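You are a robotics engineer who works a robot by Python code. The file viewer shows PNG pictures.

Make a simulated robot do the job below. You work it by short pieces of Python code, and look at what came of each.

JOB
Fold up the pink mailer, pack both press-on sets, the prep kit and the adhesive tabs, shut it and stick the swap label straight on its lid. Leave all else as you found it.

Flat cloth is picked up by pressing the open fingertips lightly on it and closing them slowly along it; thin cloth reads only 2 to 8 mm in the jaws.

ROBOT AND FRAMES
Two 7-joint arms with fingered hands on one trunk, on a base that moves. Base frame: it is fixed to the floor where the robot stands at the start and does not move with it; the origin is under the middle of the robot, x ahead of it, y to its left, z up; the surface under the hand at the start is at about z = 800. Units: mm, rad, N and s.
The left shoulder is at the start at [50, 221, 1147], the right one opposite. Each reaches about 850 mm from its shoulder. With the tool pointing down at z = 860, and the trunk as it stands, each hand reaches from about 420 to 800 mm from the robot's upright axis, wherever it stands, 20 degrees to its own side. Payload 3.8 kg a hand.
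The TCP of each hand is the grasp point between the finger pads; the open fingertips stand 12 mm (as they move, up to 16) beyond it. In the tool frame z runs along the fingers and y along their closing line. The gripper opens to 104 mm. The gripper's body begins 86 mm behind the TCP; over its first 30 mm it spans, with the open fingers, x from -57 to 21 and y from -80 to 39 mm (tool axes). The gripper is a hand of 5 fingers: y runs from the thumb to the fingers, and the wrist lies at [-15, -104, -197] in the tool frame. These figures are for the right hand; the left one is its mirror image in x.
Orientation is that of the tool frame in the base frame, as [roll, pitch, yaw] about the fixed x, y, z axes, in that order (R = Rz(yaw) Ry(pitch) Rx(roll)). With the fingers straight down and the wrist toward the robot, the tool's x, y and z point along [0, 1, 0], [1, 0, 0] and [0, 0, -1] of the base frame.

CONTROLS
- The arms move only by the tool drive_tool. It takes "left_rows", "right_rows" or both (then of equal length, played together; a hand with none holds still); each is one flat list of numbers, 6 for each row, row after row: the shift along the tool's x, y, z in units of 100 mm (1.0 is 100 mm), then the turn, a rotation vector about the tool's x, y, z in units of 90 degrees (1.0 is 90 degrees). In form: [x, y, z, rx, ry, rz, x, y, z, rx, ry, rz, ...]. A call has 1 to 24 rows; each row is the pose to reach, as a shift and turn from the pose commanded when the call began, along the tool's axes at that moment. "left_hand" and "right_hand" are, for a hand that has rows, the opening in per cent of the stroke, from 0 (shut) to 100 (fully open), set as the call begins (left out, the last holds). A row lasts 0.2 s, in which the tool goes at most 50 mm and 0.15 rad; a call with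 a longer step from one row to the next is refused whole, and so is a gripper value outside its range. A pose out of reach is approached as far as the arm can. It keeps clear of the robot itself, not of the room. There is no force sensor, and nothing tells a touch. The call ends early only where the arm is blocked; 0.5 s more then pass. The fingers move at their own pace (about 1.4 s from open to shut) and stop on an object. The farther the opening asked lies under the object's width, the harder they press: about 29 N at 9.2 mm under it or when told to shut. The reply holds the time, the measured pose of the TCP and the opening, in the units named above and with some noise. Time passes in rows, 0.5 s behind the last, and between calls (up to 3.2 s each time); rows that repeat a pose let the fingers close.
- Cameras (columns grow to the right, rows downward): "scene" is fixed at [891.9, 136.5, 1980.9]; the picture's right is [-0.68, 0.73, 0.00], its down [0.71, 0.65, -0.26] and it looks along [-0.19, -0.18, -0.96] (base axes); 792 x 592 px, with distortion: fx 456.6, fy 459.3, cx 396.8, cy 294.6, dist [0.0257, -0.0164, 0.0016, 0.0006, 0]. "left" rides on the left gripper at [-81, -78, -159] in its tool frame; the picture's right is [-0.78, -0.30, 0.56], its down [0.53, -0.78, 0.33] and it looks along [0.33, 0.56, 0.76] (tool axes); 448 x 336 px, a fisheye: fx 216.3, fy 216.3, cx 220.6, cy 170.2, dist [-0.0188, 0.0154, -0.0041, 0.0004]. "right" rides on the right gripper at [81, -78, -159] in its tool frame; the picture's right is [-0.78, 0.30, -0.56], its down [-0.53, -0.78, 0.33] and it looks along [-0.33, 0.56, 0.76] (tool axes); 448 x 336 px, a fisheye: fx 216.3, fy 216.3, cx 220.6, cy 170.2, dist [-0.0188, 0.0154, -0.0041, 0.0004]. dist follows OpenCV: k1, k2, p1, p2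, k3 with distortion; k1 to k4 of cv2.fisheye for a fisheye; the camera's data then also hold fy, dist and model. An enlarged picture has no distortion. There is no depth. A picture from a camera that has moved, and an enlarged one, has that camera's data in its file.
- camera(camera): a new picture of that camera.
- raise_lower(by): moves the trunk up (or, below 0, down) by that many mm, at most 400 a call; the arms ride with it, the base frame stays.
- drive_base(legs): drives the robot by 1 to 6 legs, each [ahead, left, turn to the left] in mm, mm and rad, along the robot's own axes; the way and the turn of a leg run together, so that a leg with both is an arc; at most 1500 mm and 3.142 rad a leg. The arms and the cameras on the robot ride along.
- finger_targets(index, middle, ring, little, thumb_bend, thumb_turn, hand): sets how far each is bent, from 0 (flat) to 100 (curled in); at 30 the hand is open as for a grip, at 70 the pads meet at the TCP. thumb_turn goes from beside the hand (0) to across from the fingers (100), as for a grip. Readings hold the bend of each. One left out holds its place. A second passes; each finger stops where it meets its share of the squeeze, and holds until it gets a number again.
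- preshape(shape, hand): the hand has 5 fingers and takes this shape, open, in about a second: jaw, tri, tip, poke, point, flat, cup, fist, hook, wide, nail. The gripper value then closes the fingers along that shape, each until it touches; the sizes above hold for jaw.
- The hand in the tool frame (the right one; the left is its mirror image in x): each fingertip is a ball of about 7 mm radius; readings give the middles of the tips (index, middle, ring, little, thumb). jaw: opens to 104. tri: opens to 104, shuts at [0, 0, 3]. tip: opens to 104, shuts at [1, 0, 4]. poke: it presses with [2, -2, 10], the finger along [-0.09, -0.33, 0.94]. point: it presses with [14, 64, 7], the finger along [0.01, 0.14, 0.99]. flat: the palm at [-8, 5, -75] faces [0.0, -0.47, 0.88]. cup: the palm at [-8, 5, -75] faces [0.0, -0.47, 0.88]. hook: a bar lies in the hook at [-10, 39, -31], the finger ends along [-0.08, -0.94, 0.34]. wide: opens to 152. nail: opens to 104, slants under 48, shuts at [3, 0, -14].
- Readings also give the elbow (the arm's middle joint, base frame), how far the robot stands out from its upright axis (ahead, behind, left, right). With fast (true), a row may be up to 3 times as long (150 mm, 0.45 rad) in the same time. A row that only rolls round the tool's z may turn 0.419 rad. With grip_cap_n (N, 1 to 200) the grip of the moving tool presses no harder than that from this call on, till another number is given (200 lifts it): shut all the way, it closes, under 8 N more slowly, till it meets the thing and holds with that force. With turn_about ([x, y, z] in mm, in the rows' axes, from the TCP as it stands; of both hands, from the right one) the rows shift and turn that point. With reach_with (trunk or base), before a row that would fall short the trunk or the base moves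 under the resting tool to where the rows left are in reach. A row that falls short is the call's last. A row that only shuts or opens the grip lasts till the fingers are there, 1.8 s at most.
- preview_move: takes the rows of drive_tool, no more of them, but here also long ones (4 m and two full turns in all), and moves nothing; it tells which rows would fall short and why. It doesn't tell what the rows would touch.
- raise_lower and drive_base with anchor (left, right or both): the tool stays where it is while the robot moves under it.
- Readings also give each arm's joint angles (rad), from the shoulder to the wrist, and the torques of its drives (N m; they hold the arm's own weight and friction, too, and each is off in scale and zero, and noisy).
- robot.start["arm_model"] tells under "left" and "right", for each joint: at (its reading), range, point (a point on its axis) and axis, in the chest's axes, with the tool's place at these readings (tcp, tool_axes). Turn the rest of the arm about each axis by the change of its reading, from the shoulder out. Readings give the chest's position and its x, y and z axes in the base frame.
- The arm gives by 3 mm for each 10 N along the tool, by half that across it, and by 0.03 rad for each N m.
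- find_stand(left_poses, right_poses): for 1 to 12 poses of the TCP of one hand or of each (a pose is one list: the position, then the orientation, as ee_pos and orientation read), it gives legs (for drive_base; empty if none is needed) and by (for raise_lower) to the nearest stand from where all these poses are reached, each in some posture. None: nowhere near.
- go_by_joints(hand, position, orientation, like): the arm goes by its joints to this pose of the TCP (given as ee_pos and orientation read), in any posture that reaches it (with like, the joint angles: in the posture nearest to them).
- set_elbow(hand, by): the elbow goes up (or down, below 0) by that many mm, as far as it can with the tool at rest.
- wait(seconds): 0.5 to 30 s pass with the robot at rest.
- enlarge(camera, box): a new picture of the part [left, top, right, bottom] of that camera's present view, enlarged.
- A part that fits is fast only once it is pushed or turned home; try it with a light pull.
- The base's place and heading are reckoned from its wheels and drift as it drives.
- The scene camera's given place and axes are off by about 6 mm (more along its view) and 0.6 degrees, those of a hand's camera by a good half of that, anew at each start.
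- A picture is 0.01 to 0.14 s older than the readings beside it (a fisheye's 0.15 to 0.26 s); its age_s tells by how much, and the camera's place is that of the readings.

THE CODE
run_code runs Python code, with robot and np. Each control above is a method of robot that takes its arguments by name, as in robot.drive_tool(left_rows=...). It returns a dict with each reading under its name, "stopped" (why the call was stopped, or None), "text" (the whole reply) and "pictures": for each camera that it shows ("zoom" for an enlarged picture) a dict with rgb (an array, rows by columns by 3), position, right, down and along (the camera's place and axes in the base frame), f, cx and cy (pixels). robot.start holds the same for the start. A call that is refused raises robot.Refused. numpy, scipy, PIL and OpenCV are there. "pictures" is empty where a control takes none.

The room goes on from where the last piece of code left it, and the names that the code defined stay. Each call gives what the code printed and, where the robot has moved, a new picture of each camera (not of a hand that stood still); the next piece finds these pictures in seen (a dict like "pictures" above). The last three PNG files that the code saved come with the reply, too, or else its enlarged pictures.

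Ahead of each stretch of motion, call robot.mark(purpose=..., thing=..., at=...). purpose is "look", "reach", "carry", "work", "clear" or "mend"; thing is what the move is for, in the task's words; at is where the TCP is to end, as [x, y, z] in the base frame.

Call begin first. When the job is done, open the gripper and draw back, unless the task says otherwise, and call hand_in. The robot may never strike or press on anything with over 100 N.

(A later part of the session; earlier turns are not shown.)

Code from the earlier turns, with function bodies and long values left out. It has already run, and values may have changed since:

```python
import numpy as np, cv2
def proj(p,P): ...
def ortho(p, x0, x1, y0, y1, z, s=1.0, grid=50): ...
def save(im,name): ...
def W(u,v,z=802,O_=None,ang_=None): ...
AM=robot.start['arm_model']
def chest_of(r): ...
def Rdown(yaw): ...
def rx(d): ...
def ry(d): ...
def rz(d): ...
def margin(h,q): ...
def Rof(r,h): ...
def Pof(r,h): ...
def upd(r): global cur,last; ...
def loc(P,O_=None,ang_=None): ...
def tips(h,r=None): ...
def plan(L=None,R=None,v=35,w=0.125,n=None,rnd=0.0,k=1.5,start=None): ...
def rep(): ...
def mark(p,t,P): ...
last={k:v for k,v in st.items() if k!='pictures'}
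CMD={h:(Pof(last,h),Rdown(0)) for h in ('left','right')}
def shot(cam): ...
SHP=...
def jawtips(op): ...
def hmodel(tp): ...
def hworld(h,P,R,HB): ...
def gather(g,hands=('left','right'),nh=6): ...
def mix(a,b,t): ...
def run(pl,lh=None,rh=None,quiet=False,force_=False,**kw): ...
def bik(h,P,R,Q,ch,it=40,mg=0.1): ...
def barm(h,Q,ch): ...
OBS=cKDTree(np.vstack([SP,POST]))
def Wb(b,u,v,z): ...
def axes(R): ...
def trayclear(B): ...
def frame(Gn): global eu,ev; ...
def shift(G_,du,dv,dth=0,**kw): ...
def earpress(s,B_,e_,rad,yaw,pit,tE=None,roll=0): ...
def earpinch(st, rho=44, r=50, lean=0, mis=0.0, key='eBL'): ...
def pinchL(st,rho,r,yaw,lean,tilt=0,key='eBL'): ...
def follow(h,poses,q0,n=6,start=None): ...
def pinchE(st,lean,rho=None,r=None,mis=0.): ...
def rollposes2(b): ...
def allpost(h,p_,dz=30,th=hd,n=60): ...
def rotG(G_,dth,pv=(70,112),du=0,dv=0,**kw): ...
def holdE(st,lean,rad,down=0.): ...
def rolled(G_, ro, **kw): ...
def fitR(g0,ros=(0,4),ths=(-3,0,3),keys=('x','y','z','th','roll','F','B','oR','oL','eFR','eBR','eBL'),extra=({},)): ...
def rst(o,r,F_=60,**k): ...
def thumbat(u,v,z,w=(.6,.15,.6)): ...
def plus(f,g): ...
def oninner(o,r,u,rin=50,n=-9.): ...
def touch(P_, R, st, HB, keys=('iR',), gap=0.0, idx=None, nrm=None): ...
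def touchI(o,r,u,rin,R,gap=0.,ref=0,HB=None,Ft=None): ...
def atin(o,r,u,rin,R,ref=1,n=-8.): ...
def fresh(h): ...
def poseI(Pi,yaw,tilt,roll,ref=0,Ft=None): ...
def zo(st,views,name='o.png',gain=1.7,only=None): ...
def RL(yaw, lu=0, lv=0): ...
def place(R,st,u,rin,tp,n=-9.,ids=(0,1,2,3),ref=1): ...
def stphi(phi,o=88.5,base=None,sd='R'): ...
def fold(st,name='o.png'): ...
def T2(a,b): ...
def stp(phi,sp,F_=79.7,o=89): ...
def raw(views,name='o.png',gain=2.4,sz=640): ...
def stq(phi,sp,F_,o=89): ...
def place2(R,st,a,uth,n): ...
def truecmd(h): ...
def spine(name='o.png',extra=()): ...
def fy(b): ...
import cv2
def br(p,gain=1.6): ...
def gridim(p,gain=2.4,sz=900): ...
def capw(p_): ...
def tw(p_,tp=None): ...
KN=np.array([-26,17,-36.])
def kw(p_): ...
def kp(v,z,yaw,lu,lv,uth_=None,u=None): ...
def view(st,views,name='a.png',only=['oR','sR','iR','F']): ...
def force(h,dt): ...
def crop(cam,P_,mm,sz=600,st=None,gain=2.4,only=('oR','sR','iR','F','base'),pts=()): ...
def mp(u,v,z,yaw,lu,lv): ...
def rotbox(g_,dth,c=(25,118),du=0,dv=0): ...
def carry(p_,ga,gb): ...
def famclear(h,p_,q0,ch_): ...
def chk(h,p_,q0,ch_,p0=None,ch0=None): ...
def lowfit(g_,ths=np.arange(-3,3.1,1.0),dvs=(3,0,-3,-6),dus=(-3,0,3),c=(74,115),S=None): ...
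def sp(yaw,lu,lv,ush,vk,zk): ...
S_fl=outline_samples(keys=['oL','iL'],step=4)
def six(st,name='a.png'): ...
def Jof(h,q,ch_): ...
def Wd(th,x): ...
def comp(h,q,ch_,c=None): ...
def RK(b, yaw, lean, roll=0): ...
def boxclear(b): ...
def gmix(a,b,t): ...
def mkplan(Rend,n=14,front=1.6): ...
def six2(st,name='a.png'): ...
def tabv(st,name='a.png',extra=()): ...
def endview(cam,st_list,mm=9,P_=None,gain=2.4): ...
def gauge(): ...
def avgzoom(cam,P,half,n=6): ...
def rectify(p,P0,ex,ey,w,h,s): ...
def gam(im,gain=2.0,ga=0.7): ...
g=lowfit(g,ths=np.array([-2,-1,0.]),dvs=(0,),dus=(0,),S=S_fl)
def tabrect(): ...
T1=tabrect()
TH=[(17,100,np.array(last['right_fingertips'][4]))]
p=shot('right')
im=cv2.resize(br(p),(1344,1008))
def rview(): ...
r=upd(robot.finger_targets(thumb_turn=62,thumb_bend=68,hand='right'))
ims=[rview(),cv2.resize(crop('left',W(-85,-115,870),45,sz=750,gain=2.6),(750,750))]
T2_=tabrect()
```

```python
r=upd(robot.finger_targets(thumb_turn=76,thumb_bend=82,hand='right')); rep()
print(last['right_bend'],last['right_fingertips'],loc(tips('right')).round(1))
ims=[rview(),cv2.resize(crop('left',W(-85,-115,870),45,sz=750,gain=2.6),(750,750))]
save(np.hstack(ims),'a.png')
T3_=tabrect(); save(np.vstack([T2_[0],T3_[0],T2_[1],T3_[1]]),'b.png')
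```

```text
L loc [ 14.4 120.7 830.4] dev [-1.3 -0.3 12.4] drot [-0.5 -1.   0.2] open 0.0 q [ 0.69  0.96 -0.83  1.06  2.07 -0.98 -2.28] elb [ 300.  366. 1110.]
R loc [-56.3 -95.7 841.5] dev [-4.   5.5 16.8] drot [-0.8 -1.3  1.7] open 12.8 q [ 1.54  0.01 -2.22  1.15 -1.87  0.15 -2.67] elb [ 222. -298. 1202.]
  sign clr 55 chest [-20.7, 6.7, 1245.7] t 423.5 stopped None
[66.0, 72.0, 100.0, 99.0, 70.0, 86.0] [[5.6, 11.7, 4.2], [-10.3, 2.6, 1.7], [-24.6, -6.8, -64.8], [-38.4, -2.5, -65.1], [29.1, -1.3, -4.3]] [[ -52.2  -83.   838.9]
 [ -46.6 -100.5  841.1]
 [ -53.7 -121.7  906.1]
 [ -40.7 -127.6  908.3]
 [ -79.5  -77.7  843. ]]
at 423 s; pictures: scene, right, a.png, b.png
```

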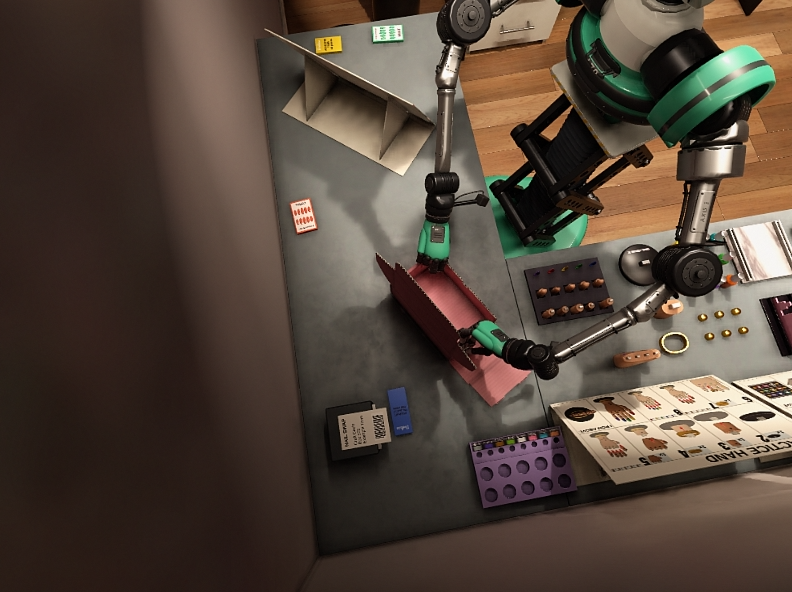

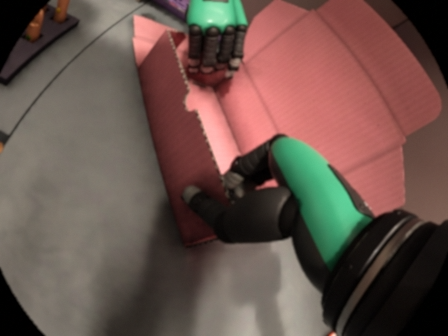

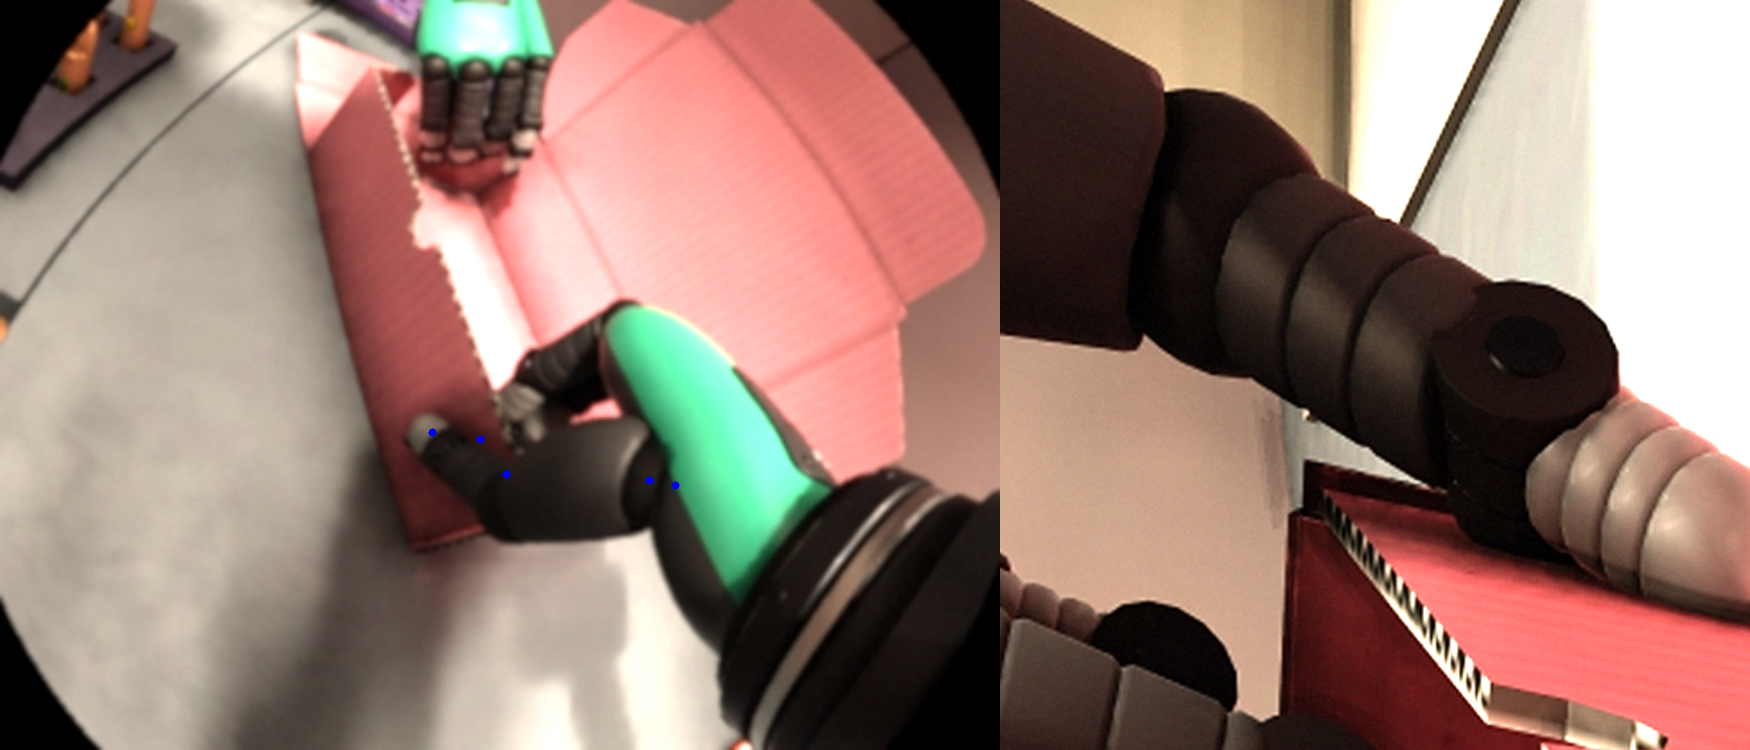

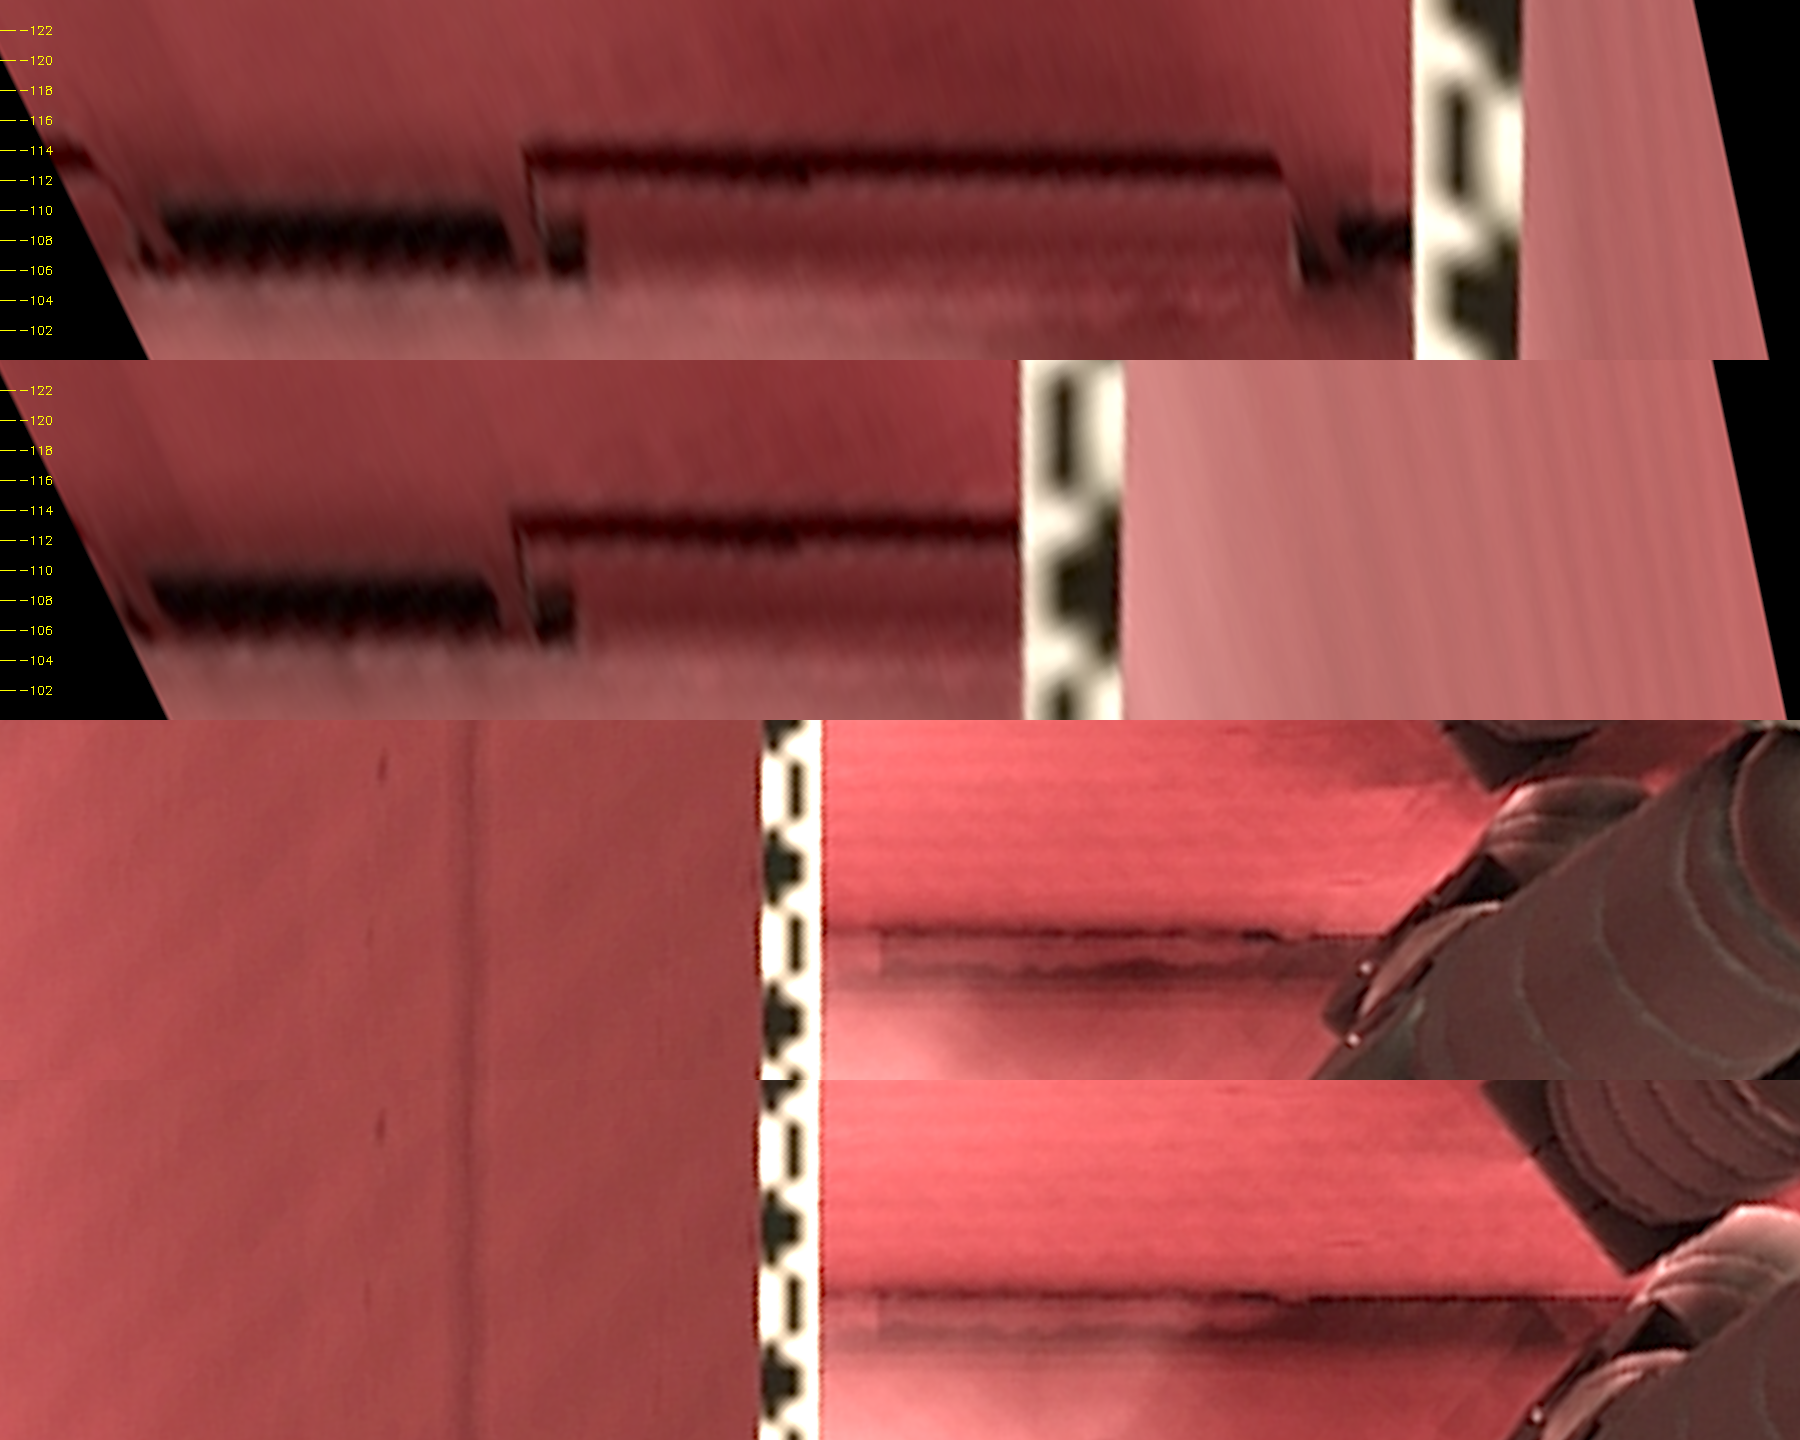

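```python
ps=gather(g); g=lowfit(g,ths=np.array([-1,0.,1]),dvs=(0,),dus=(0,),S=S_fl); frame(g)
eu=W(1,0,0)-W(0,0,0); ev=W(0,1,0)-W(0,0,0)
pR_=(Pof(last,'right'),Rof(last,'right')); print(loc(pR_[0]+pR_[1]@KN), loc(tips('right')).round(1))
stn={**g,'F':93,'sR':76,'iR':104,'oR':90}
ims=[crop('left',W(-20,-113,850),60,sz=900,gain=2.4,st=stn),crop('scene',W(-30,-113,865),55,sz=900,gain=2.8,st=stn)]
save(np.hstack(ims),'a.png')
ims=[crop('right',W(-70,-113,840),45,sz=900,gain=2.4,st=stn),crop('scene',W(50,-113,865),40,sz=900,gain=2.8,st=stn)]
save(np.hstack(ims),'b.png')
```

```text
[(128.0, 1.0, 0.0, 0.0), (117.0, -1.0, 0.0, 0.0), (108.0, 0.0, 0.0, 0.0)]
{'x': 610.82, 'y': 35.98, 'th': -7.81, 'oL': -2.08} n 128 rms 0.55
[ -32.97 -103.24  881.92] [[ -52.8  -83.4  838.9]
 [ -47.4 -100.9  841.1]
 [ -54.4 -122.1  906.1]
 [ -41.4 -128.   908.3]
 [ -80.2  -78.1  843. ]]
at 423 s; pictures: a.png, b.png
```

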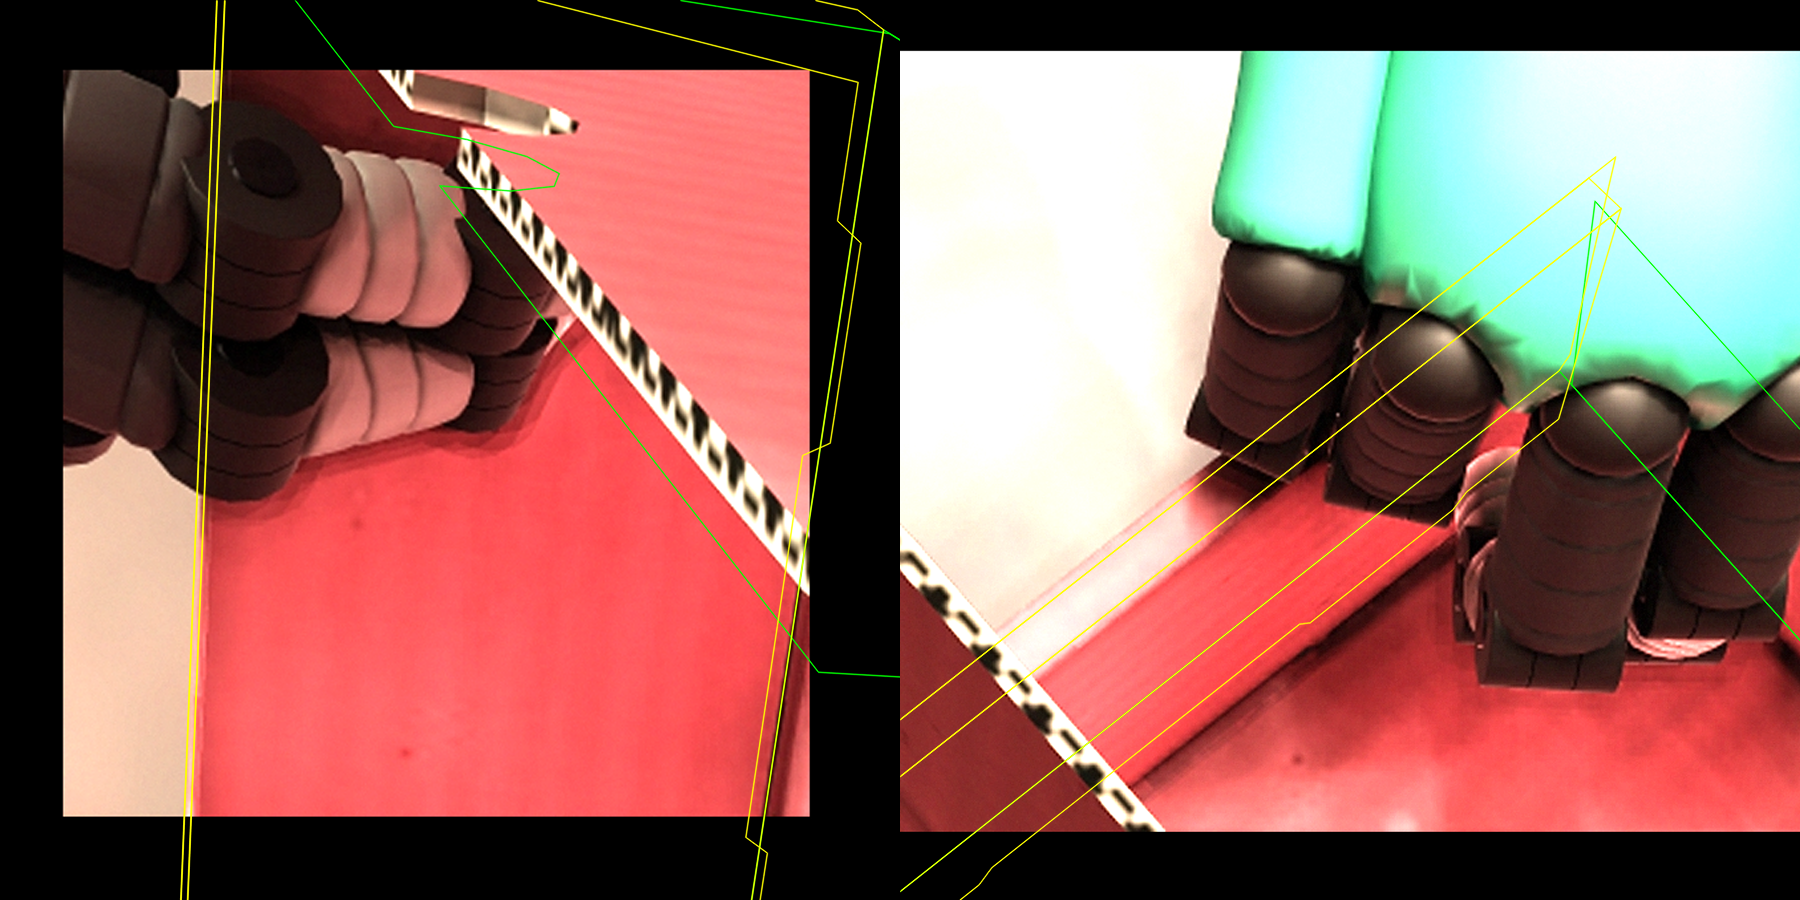

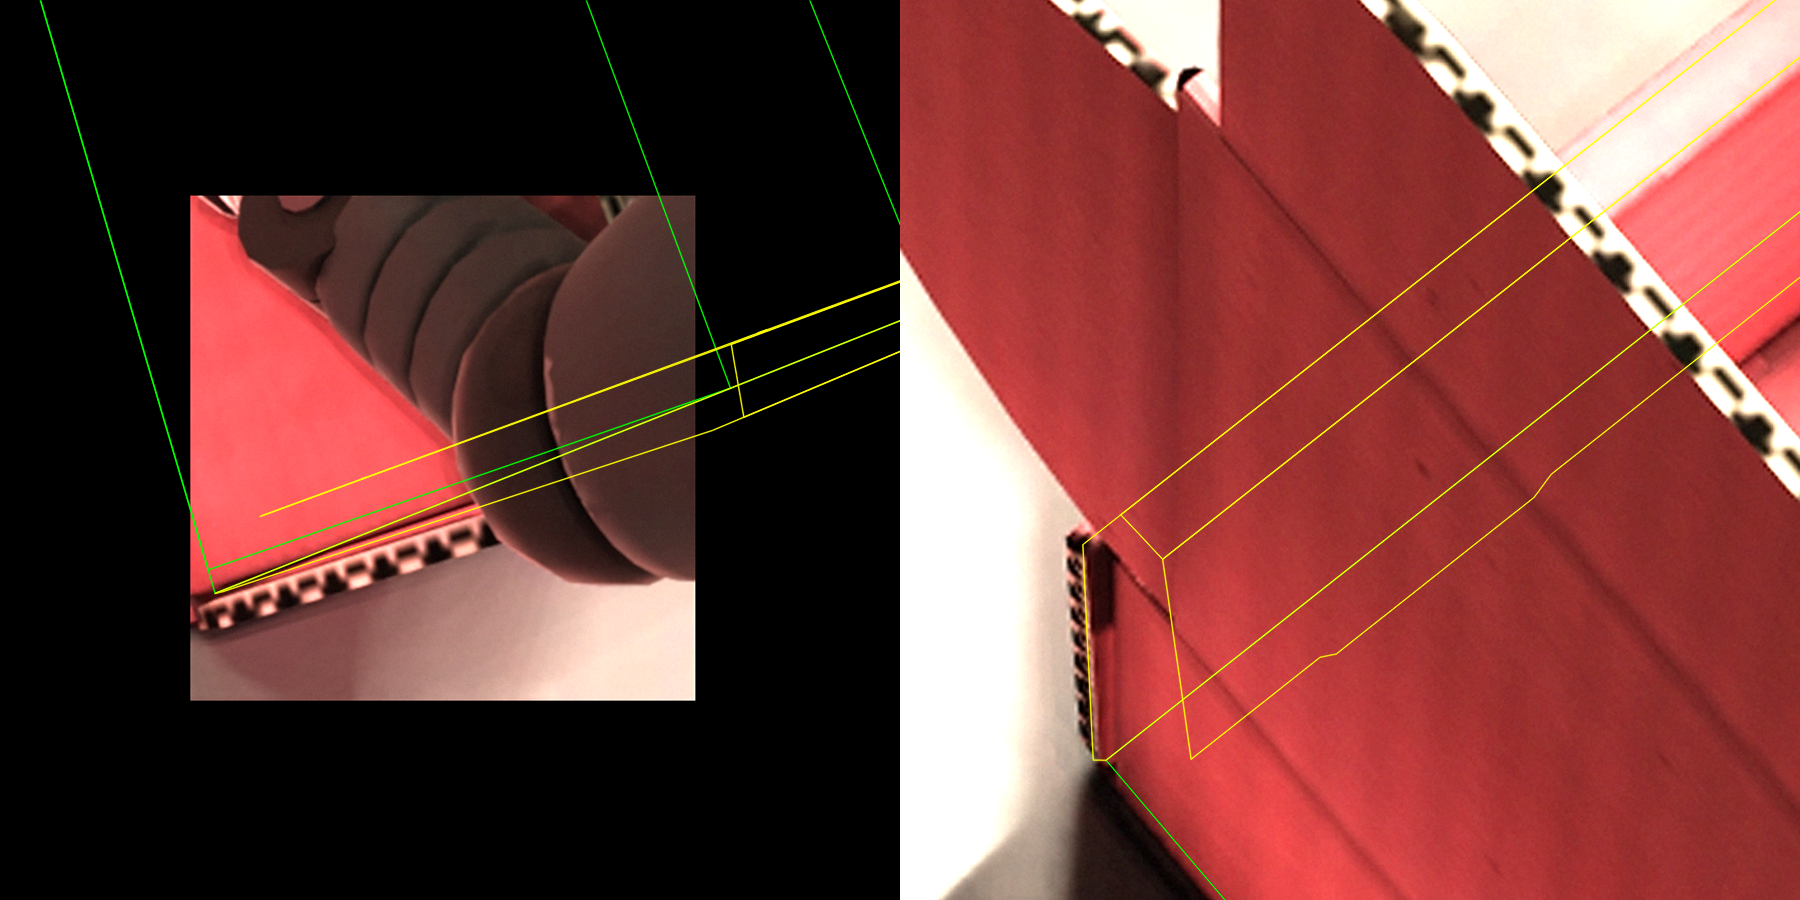

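```python
r=upd(robot.finger_targets(thumb_turn=67,thumb_bend=73,hand='right')); rep()
print(last['right_bend'],last['right_fingertips'],loc(tips('right')).round(1))
P0,R0=CMD['right']; print(loc(P0))
P1=W(-50,-101,839)
mark('work','right side wall of the pink mailer (check of the lock)',P1)
pl=plan(R=[(P1,R0)],n=3); r=run(pl)
print(last['right_bend'],loc(tips('right')).round(1))
ims=[rview(),cv2.resize(crop('left',W(-40,-113,850),50,sz=750,gain=2.6),(750,750))]
save(np.hstack(ims),'a.png')
T4_=tabrect(); save(np.vstack([T3_[0],T4_[0],T3_[1],T4_[1]]),'b.png')
```

```text
L loc [ 13.6 120.  830.2] dev [-1.8 -0.5 12.2] drot [-0.6 -1.   0.1] open 0.0 q [ 0.69  0.97 -0.83  1.07  2.08 -0.98 -2.28] elb [ 301.  366. 1109.]
R loc [-51.3 -95.9 839.2] dev [ 1.7  5.7 14.5] drot [-0.8 -1.6  0.6] open 27.0 q [ 1.52  0.01 -2.2   1.13 -1.91  0.17 -2.65] elb [ 222. -296. 1197.]
  sign clr 55 chest [-19.8, 6.7, 1246.7] t 424.7 stopped None
[66.0, 72.0, 100.0, 99.0, 70.0, 73.0] [[5.6, 11.7, 4.2], [-10.3, 2.6, 1.7], [-24.7, -6.6, -66.8], [-38.4, -2.5, -65.1], [40.8, -11.0, -1.9]] [[ -46.9  -83.3  836.6]
 [ -41.7 -100.9  838.9]
 [ -49.7 -122.   905.8]
 [ -36.7 -128.2  906.1]
 [ -88.6  -76.4  835.5]]
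[ -53.   -101.67  824.75]
L loc [ 13.9 119.7 830.1] dev [-1.5 -0.8 12.1] drot [-0.4 -0.7  0.2] open 0.0 q [ 0.69  0.97 -0.83  1.08  2.08 -0.97 -2.28] elb [ 302.  367. 1109.]
R loc [-52.4 -99.2 843.2] dev [-2.4  1.8  4.2] drot [-0.5 -0.3  0.4] open 28.1 q [ 1.52  0.03 -2.17  1.14 -1.82  0.19 -2.75] elb [ 221. -304. 1199.]
  sign clr 50 chest [-17.8, 5.3, 1246.1] t 425.6 stopped None
[66.0, 72.0, 100.0, 98.0, 70.0, 71.0] [[ -48.   -86.6  840.5]
 [ -42.9 -104.2  842.7]
 [ -49.3 -126.3  908.4]
 [ -36.5 -131.7  909.6]
 [ -91.1  -80.1  839. ]]
at 426 s; pictures: scene, right, a.png, b.png
```

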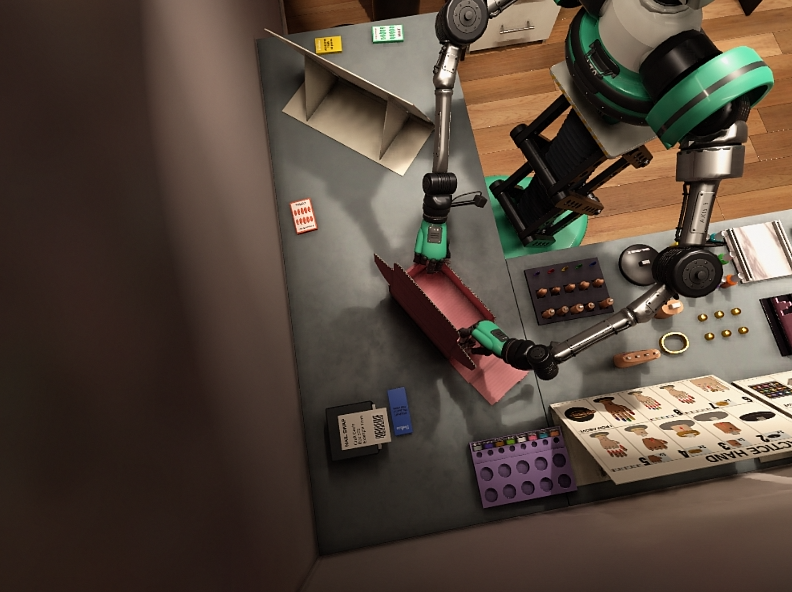

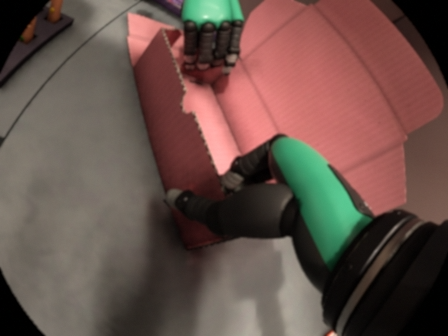

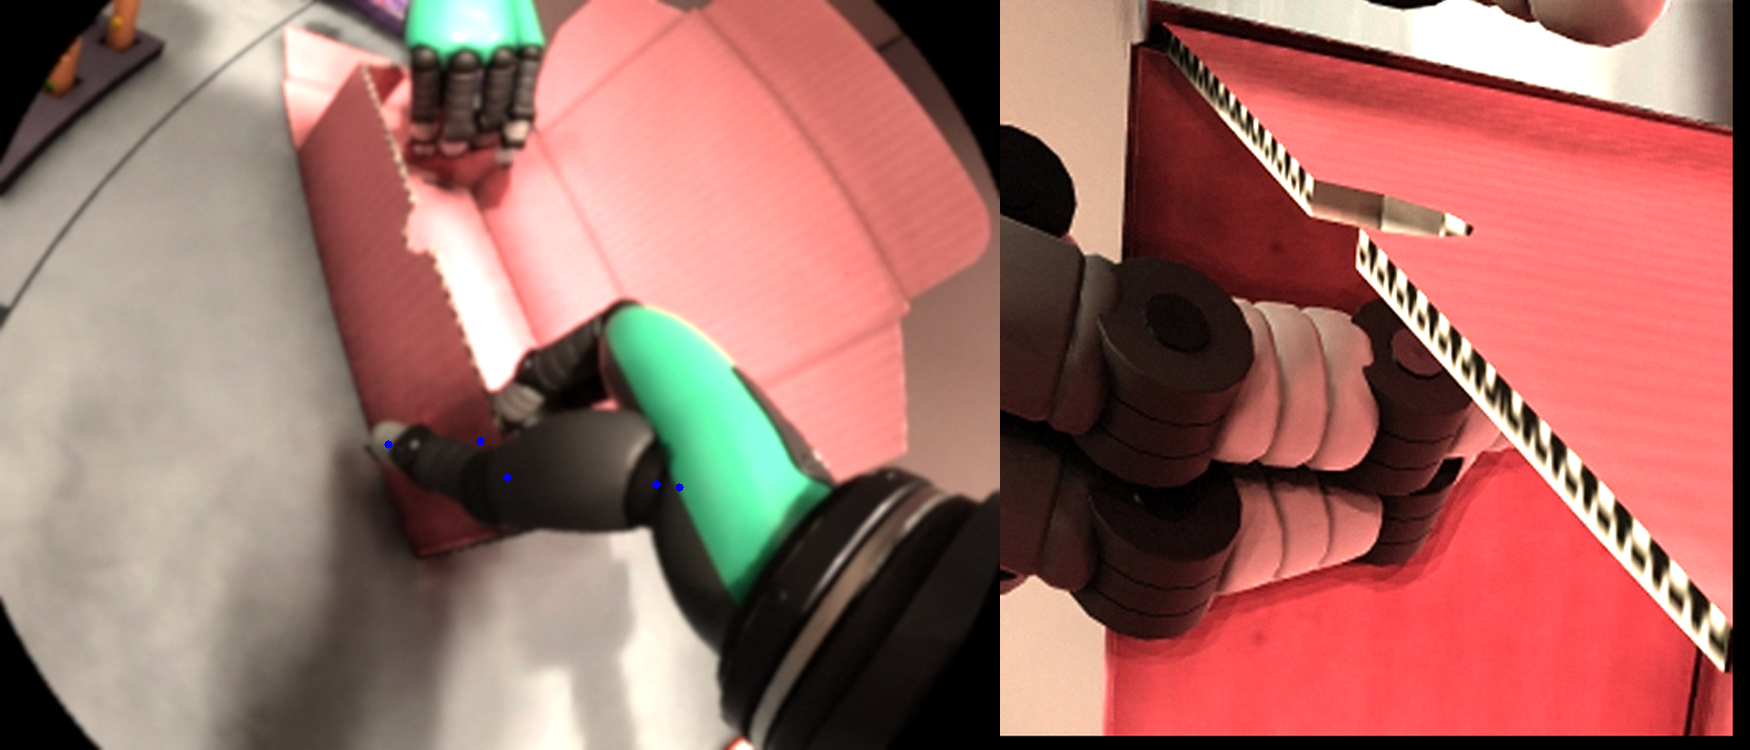

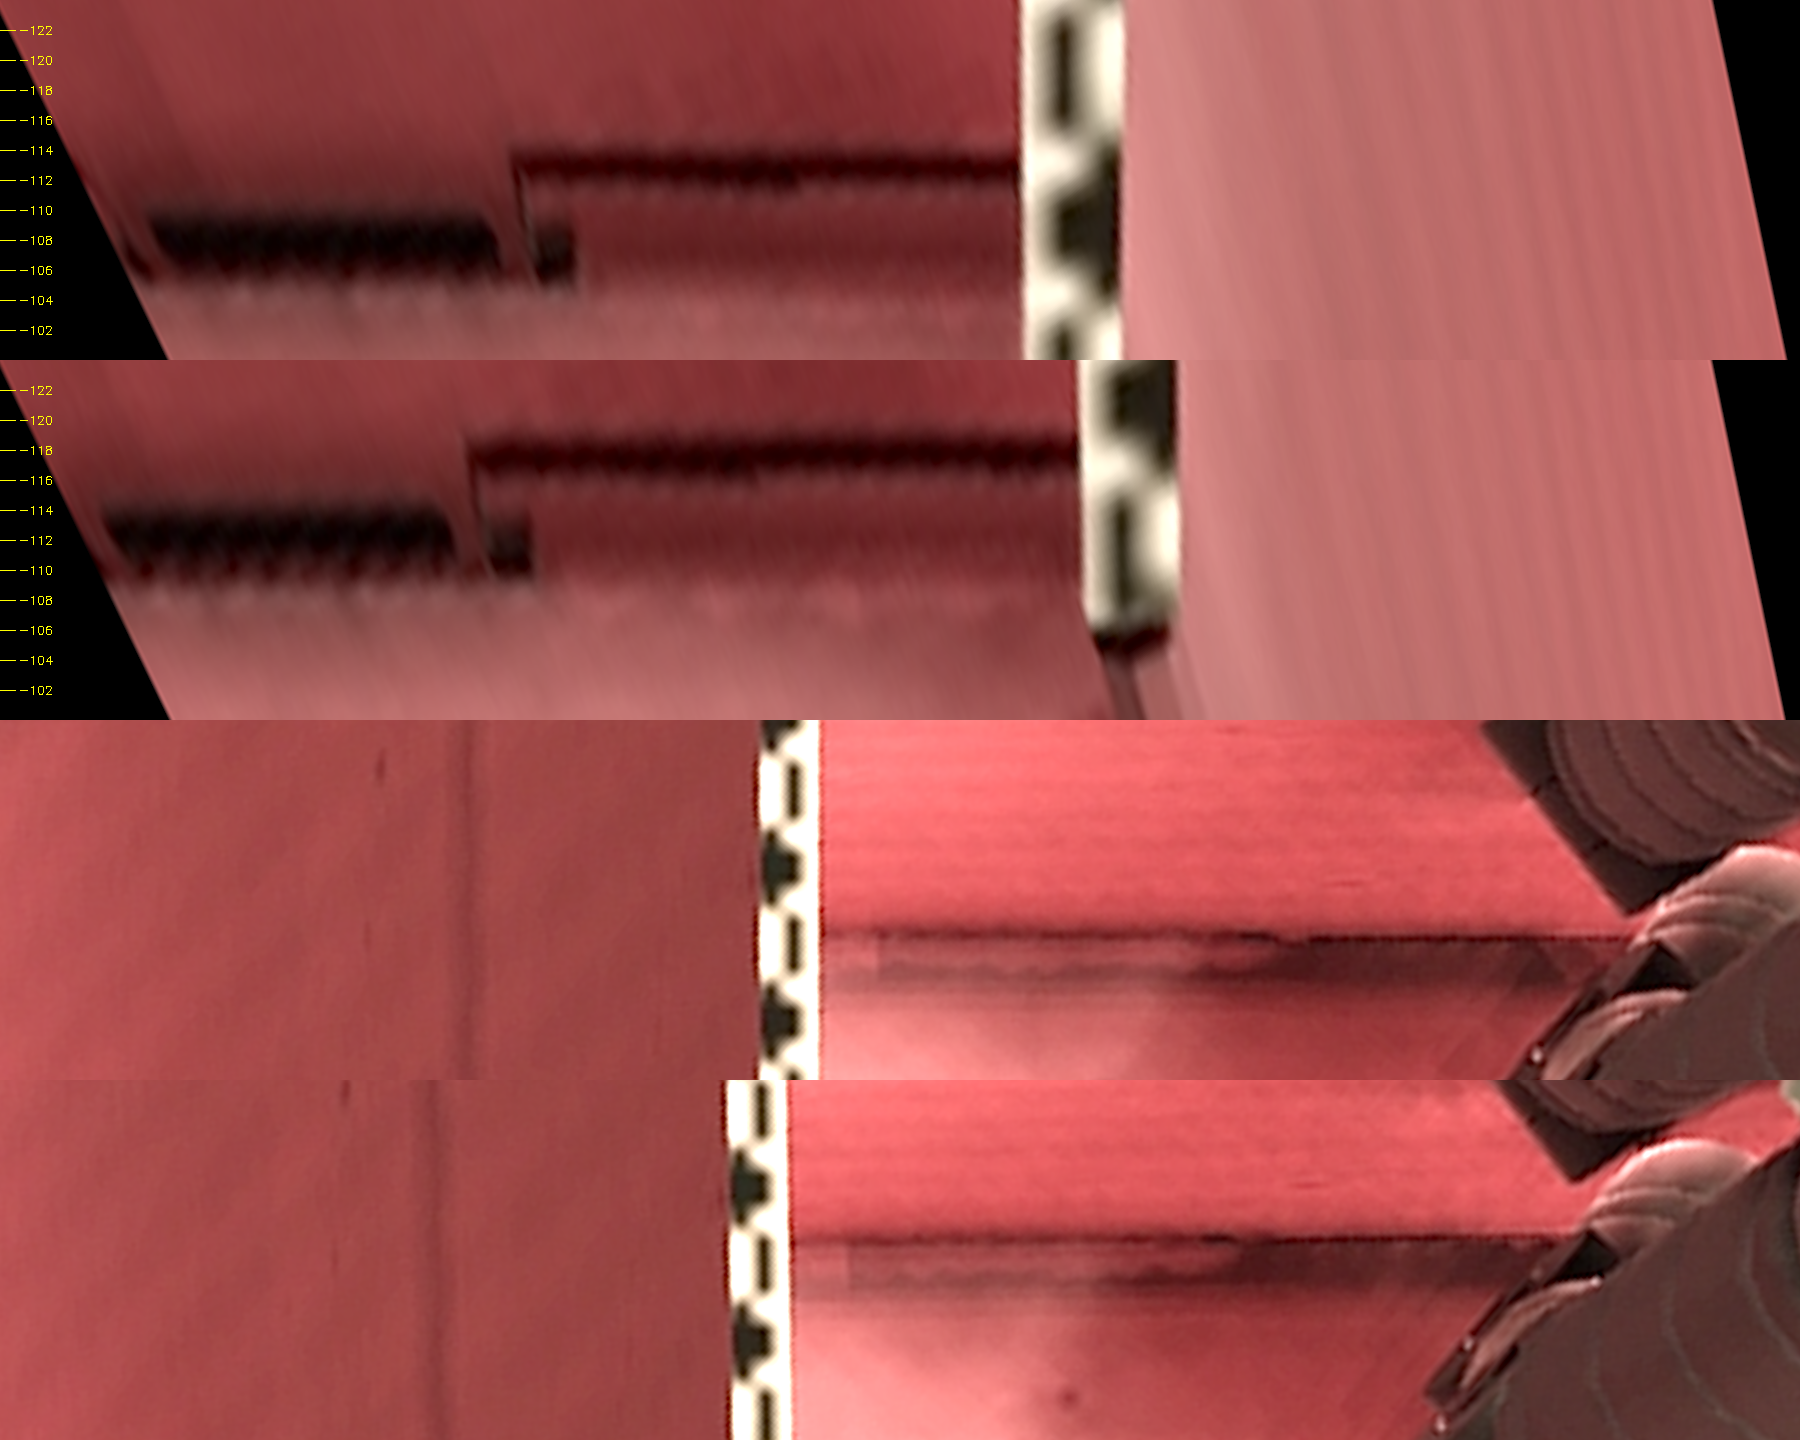

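```python
ps=gather(g); g=lowfit(g,ths=np.array([-1,0.,1]),dvs=(-4,),dus=(0,),S=S_fl); g.update(F=90,B=90,sR=76,iR=104,oR=90); frame(g)
eu=W(1,0,0)-W(0,0,0); ev=W(0,1,0)-W(0,0,0)
def desc(p_,b=None):
    b=b or g; Rl=rz(-b['th'])@p_[1]
    return loc(p_[0],np.array([b['x'],b['y']]),np.radians(b['th'])).round().tolist(),'y',Rl[:,1].round(2).tolist(),'z',Rl[:,2].round(2).tolist()
for nm in ('rollposes','rollposes2','Ltasks','Rtasks'):
    try:
        o=globals()[nm](g); print(nm)
        for p_ in (o.values() if isinstance(o,dict) else o): print('  ',desc(p_))
    except Exception as e: print(nm,e)
print(AM['left']['range'],AM['right']['range'])
print(last['robot x, y, heading'],last['trunk travel left (down, up)'],last['stands out'])
p=shot('scene'); save(ortho(p,-50,1150,-900,650,802,s=1.1,grid=100),'a.png')
```

```text
[(124.0, 0.0, 0.0, -4.0), (112.0, -1.0, 0.0, -4.0), (108.0, 1.0, 0.0, -4.0)]
{'x': 611.53, 'y': 32.13, 'th': -7.08, 'oL': 1.21} n 157 rms 0.42
rollposes matmul: Input operand 1 has a mismatch in its core dimension 0, with gufunc signature (n?,k),(k,m?)->(n?,m?) (size 7 is different from 3)
rollposes2 matmul: Input operand 1 has a mismatch in its core dimension 0, with gufunc signature (n?,k),(k,m?)->(n?,m?) (size 7 is different from 3)
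Ltasks
   ([-92.0, 40.0, 848.0], 'y', [0.99, -0.09, 0.09], 'z', [0.09, -0.01, -1.0])
   ([-62.0, 40.0, 903.0], 'y', [0.98, -0.09, -0.17], 'z', [-0.17, 0.02, -0.98])
   ([17.0, 152.0, 883.0], 'y', [0.99, -0.0, -0.14], 'z', [-0.14, 0.0, -0.99])
   ([-25.0, 108.0, 875.0], 'y', [1.0, -0.0, 0.0], 'z', [0.0, 0.0, -1.0])
Rtasks
   ([73.0, -184.0, 836.0], 'y', [0.98, 0.17, 0.0], 'z', [0.0, 0.0, -1.0])
   ([-190.0, -192.0, 858.0], 'y', [0.57, 0.81, -0.14], 'z', [-0.08, -0.11, -0.99])
   ([-89.0, -149.0, 868.0], 'y', [0.34, 0.94, 0.09], 'z', [0.03, 0.08, -1.0])
   ([-128.0, -277.0, 800.0], 'y', [0.87, 0.5, 0.0], 'z', [0.0, 0.0, -1.0])
   ([-87.0, -268.0, 868.0], 'y', [0.71, 0.71, 0.0], 'z', [0.0, 0.0, -1.0])
   ([-30.0, -201.0, 908.0], 'y', [0.34, 0.93, 0.17], 'z', [0.06, 0.16, -0.98])
   ([-0.0, -110.0, 885.0], 'y', [0.09, 1.0, 0.0], 'z', [0.0, 0.0, -1.0])
   ([0.0, -116.0, 835.0], 'y', [0.03, 1.0, -0.09], 'z', [-0.0, -0.09, -1.0])
[[-1.15192, 2.96706], [-0.40143, 2.56563], [-2.56563, 2.56563], [0.03491, 2.51327], [-2.86234, 2.86234], [-2.00713, 2.00713], [-3.00197, 3.00197]] [[-1.15192, 2.96706], [-0.40143, 2.56563], [-2.56563, 2.56563], [0.03491, 2.51327], [-2.86234, 2.86234], [-2.00713, 2.00713], [-3.00197, 3.00197]]
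[2.5, 0.8, -0.368] [-317.0, 139.0] [583.0, 345.0, 547.0, 331.0]
at 426 s; pictures: a.png
```

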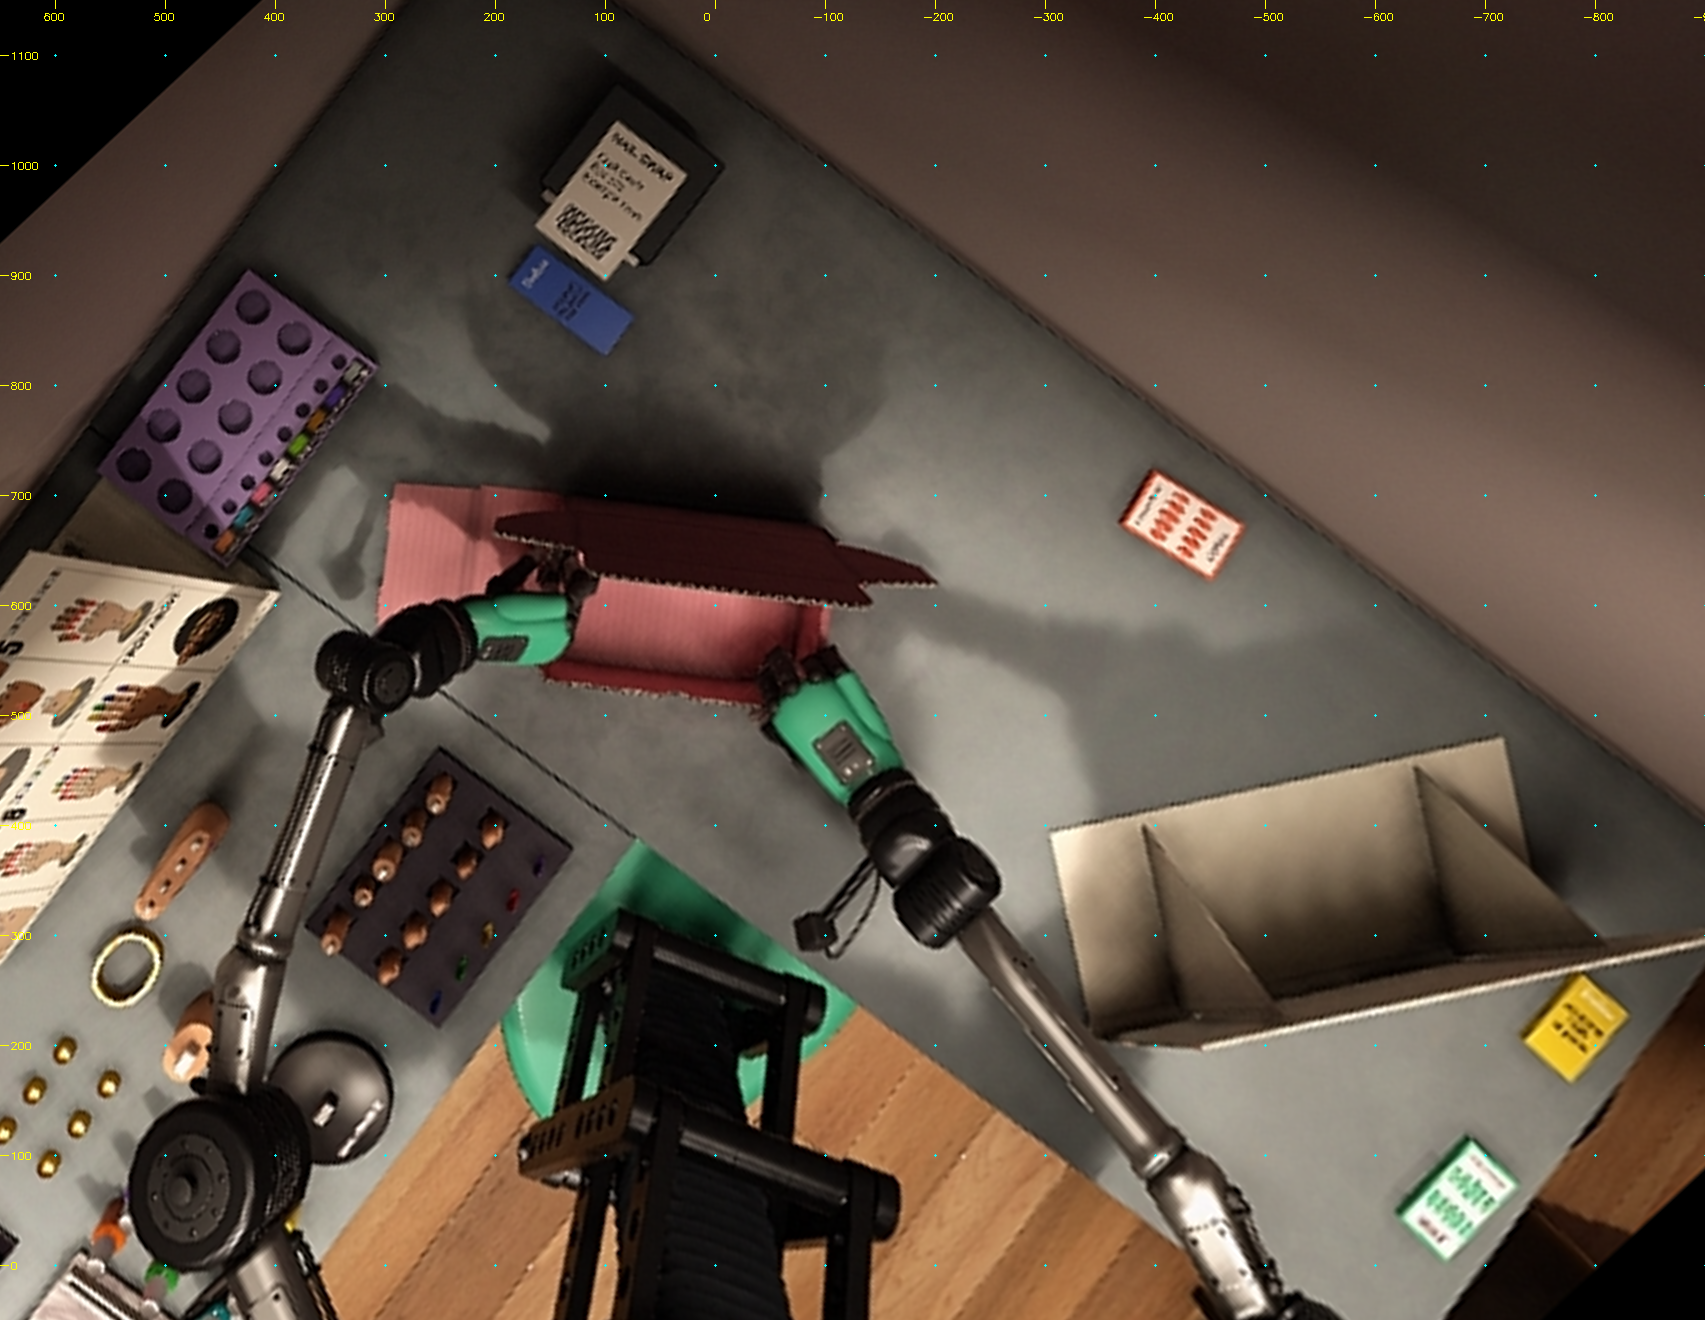

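```python
print(axes(RL(0,20,0)),axes(RL(0,0,20)),axes(RL(-90,20,0)),axes(RL(-90,0,20)))
def RB(b,yaw,lu=0,tau=0):
    # lu: fingers point toward +u by lu ; tau: fingers point toward -v by tau
    return rz(b['th'])@ry(-lu)@rx(-tau)@Rdown(np.radians(yaw))
print(axes(RB(g,-90,20,0)),axes(RB(g,-90,0,20)))
def wtips(op):
    xs=[0,40,80,104,152]; 
    T=np.array([SHP['shut'],jawtips(40),jawtips(80),SHP['jaw'],SHP['wide']],float)
    return np.array([[np.interp(op,xs,T[:,i,j]) for j in range(3)] for i in range(5)])
def tp(h,Pw,R,op,i=1):
    t=wtips(op)[i]*[1 if h=='right' else -1,1,1]; return (np.array(Pw,float)-R@t,R)
KEY=[(285,815,152,0),(175,815,152,0),(150,842,152,8),(128,860,130,15),(115,905,60,35),(90,888,30,30),(88,858,26,5),(104,845,9,0)]
def Lseq(b,yaw=-90,lu=10,um=-8,ts=1.):
    return [(tp('left',Wb(b,um,v,z),RB(b,yaw,lu,t*ts),op),op) for v,z,op,t in KEY]
def track(h,poses,q0,ch,ops=None,sub=4,p0=None):
    q=np.array(q0,float); out=[]; pv=p0
    for i,p_ in enumerate(poses):
        for t in ([1.] if pv is None else np.arange(1,sub+1)/sub):
            m=p_ if pv is None else mix(pv,p_,t)
            Q,e=bik(h,m[0][None],m[1][None],q[None],ch,it=40 if pv is None else 12,mg=0.06); q=Q[0]
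        pv=p_
        B,rr,pts=barm(h,q[None],ch); H=hworld(h,*p_,hmodel(wtips(ops[i] if ops else 10))); A=np.vstack([np.c_[B[0],rr],H])
        out.append((e[0],margin(h,q),(OBS.query(A[:,:3])[0]-A[:,3]).min(),trayclear(A),q.copy(),pts[0,3]))
    return out
ch=chest_of(last); qL=np.array(last['left_joint angles']); qR=np.array(last['right_joint angles'])
for x,y,th in [(590,-60,-7),(590,-110,0),(560,-100,-10),(560,-140,-10),(540,-80,-20),(520,-110,-20),(500,-100,-30),(480,-140,-35),(600,-160,10)]:
    b={**g,'x':x,'y':y,'th':th}
    s='%d %d %d: '%(x,y,th)
    for yaw in (-90,-70):
        S=Lseq(b,yaw); o=track('left',[p for p,_ in S],qL,ch,[op for _,op in S])
        s+=' | yaw%d err %.0f mg %.2f obs %.0f tray %.0f elb %.0f'%(yaw,max(a[0] for a in o),min(a[1] for a in o),min(a[2] for a in o),min(a[3] for a in o),min(a[5][2] for a in o))
    o=track('right',[(Wb(b,-74.5,-45,845),RB(b,10,10))],qR,ch)
    s+=' | R err %.0f mg %.2f obs %.0f'%o[0][:3]+' j6 %.2f'%o[0][4][5]
    print(s, np.round(boxclear(b)))
```

```text
('y', [0.94, -0.0, 0.34], 'z', [0.34, 0.0, -0.94]) ('y', [1.0, -0.0, 0.0], 'z', [0.0, 0.34, -0.94]) ('y', [0.0, -1.0, -0.0], 'z', [0.34, 0.0, -0.94]) ('y', [0.0, -0.94, -0.34], 'z', [0.0, 0.34, -0.94])
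('y', [0.0, -1.0, 0.0], 'z', [0.34, -0.0, -0.94]) ('y', [0.0, -0.94, 0.34], 'z', [0.0, -0.34, -0.94])
Traceback (most recent call last):
  File "code394", line 34, in <module>
    print(s, np.round(boxclear(b)))
             ~~~~~~~~^^^^^^^^^^^^^
ValueError: setting an array element with a sequence. The requested array has an inhomogeneous shape after 1 dimensions. The detected shape was (2,) + inhomogeneous part.
at 426 s; pictures: none, as the robot has not moved
```

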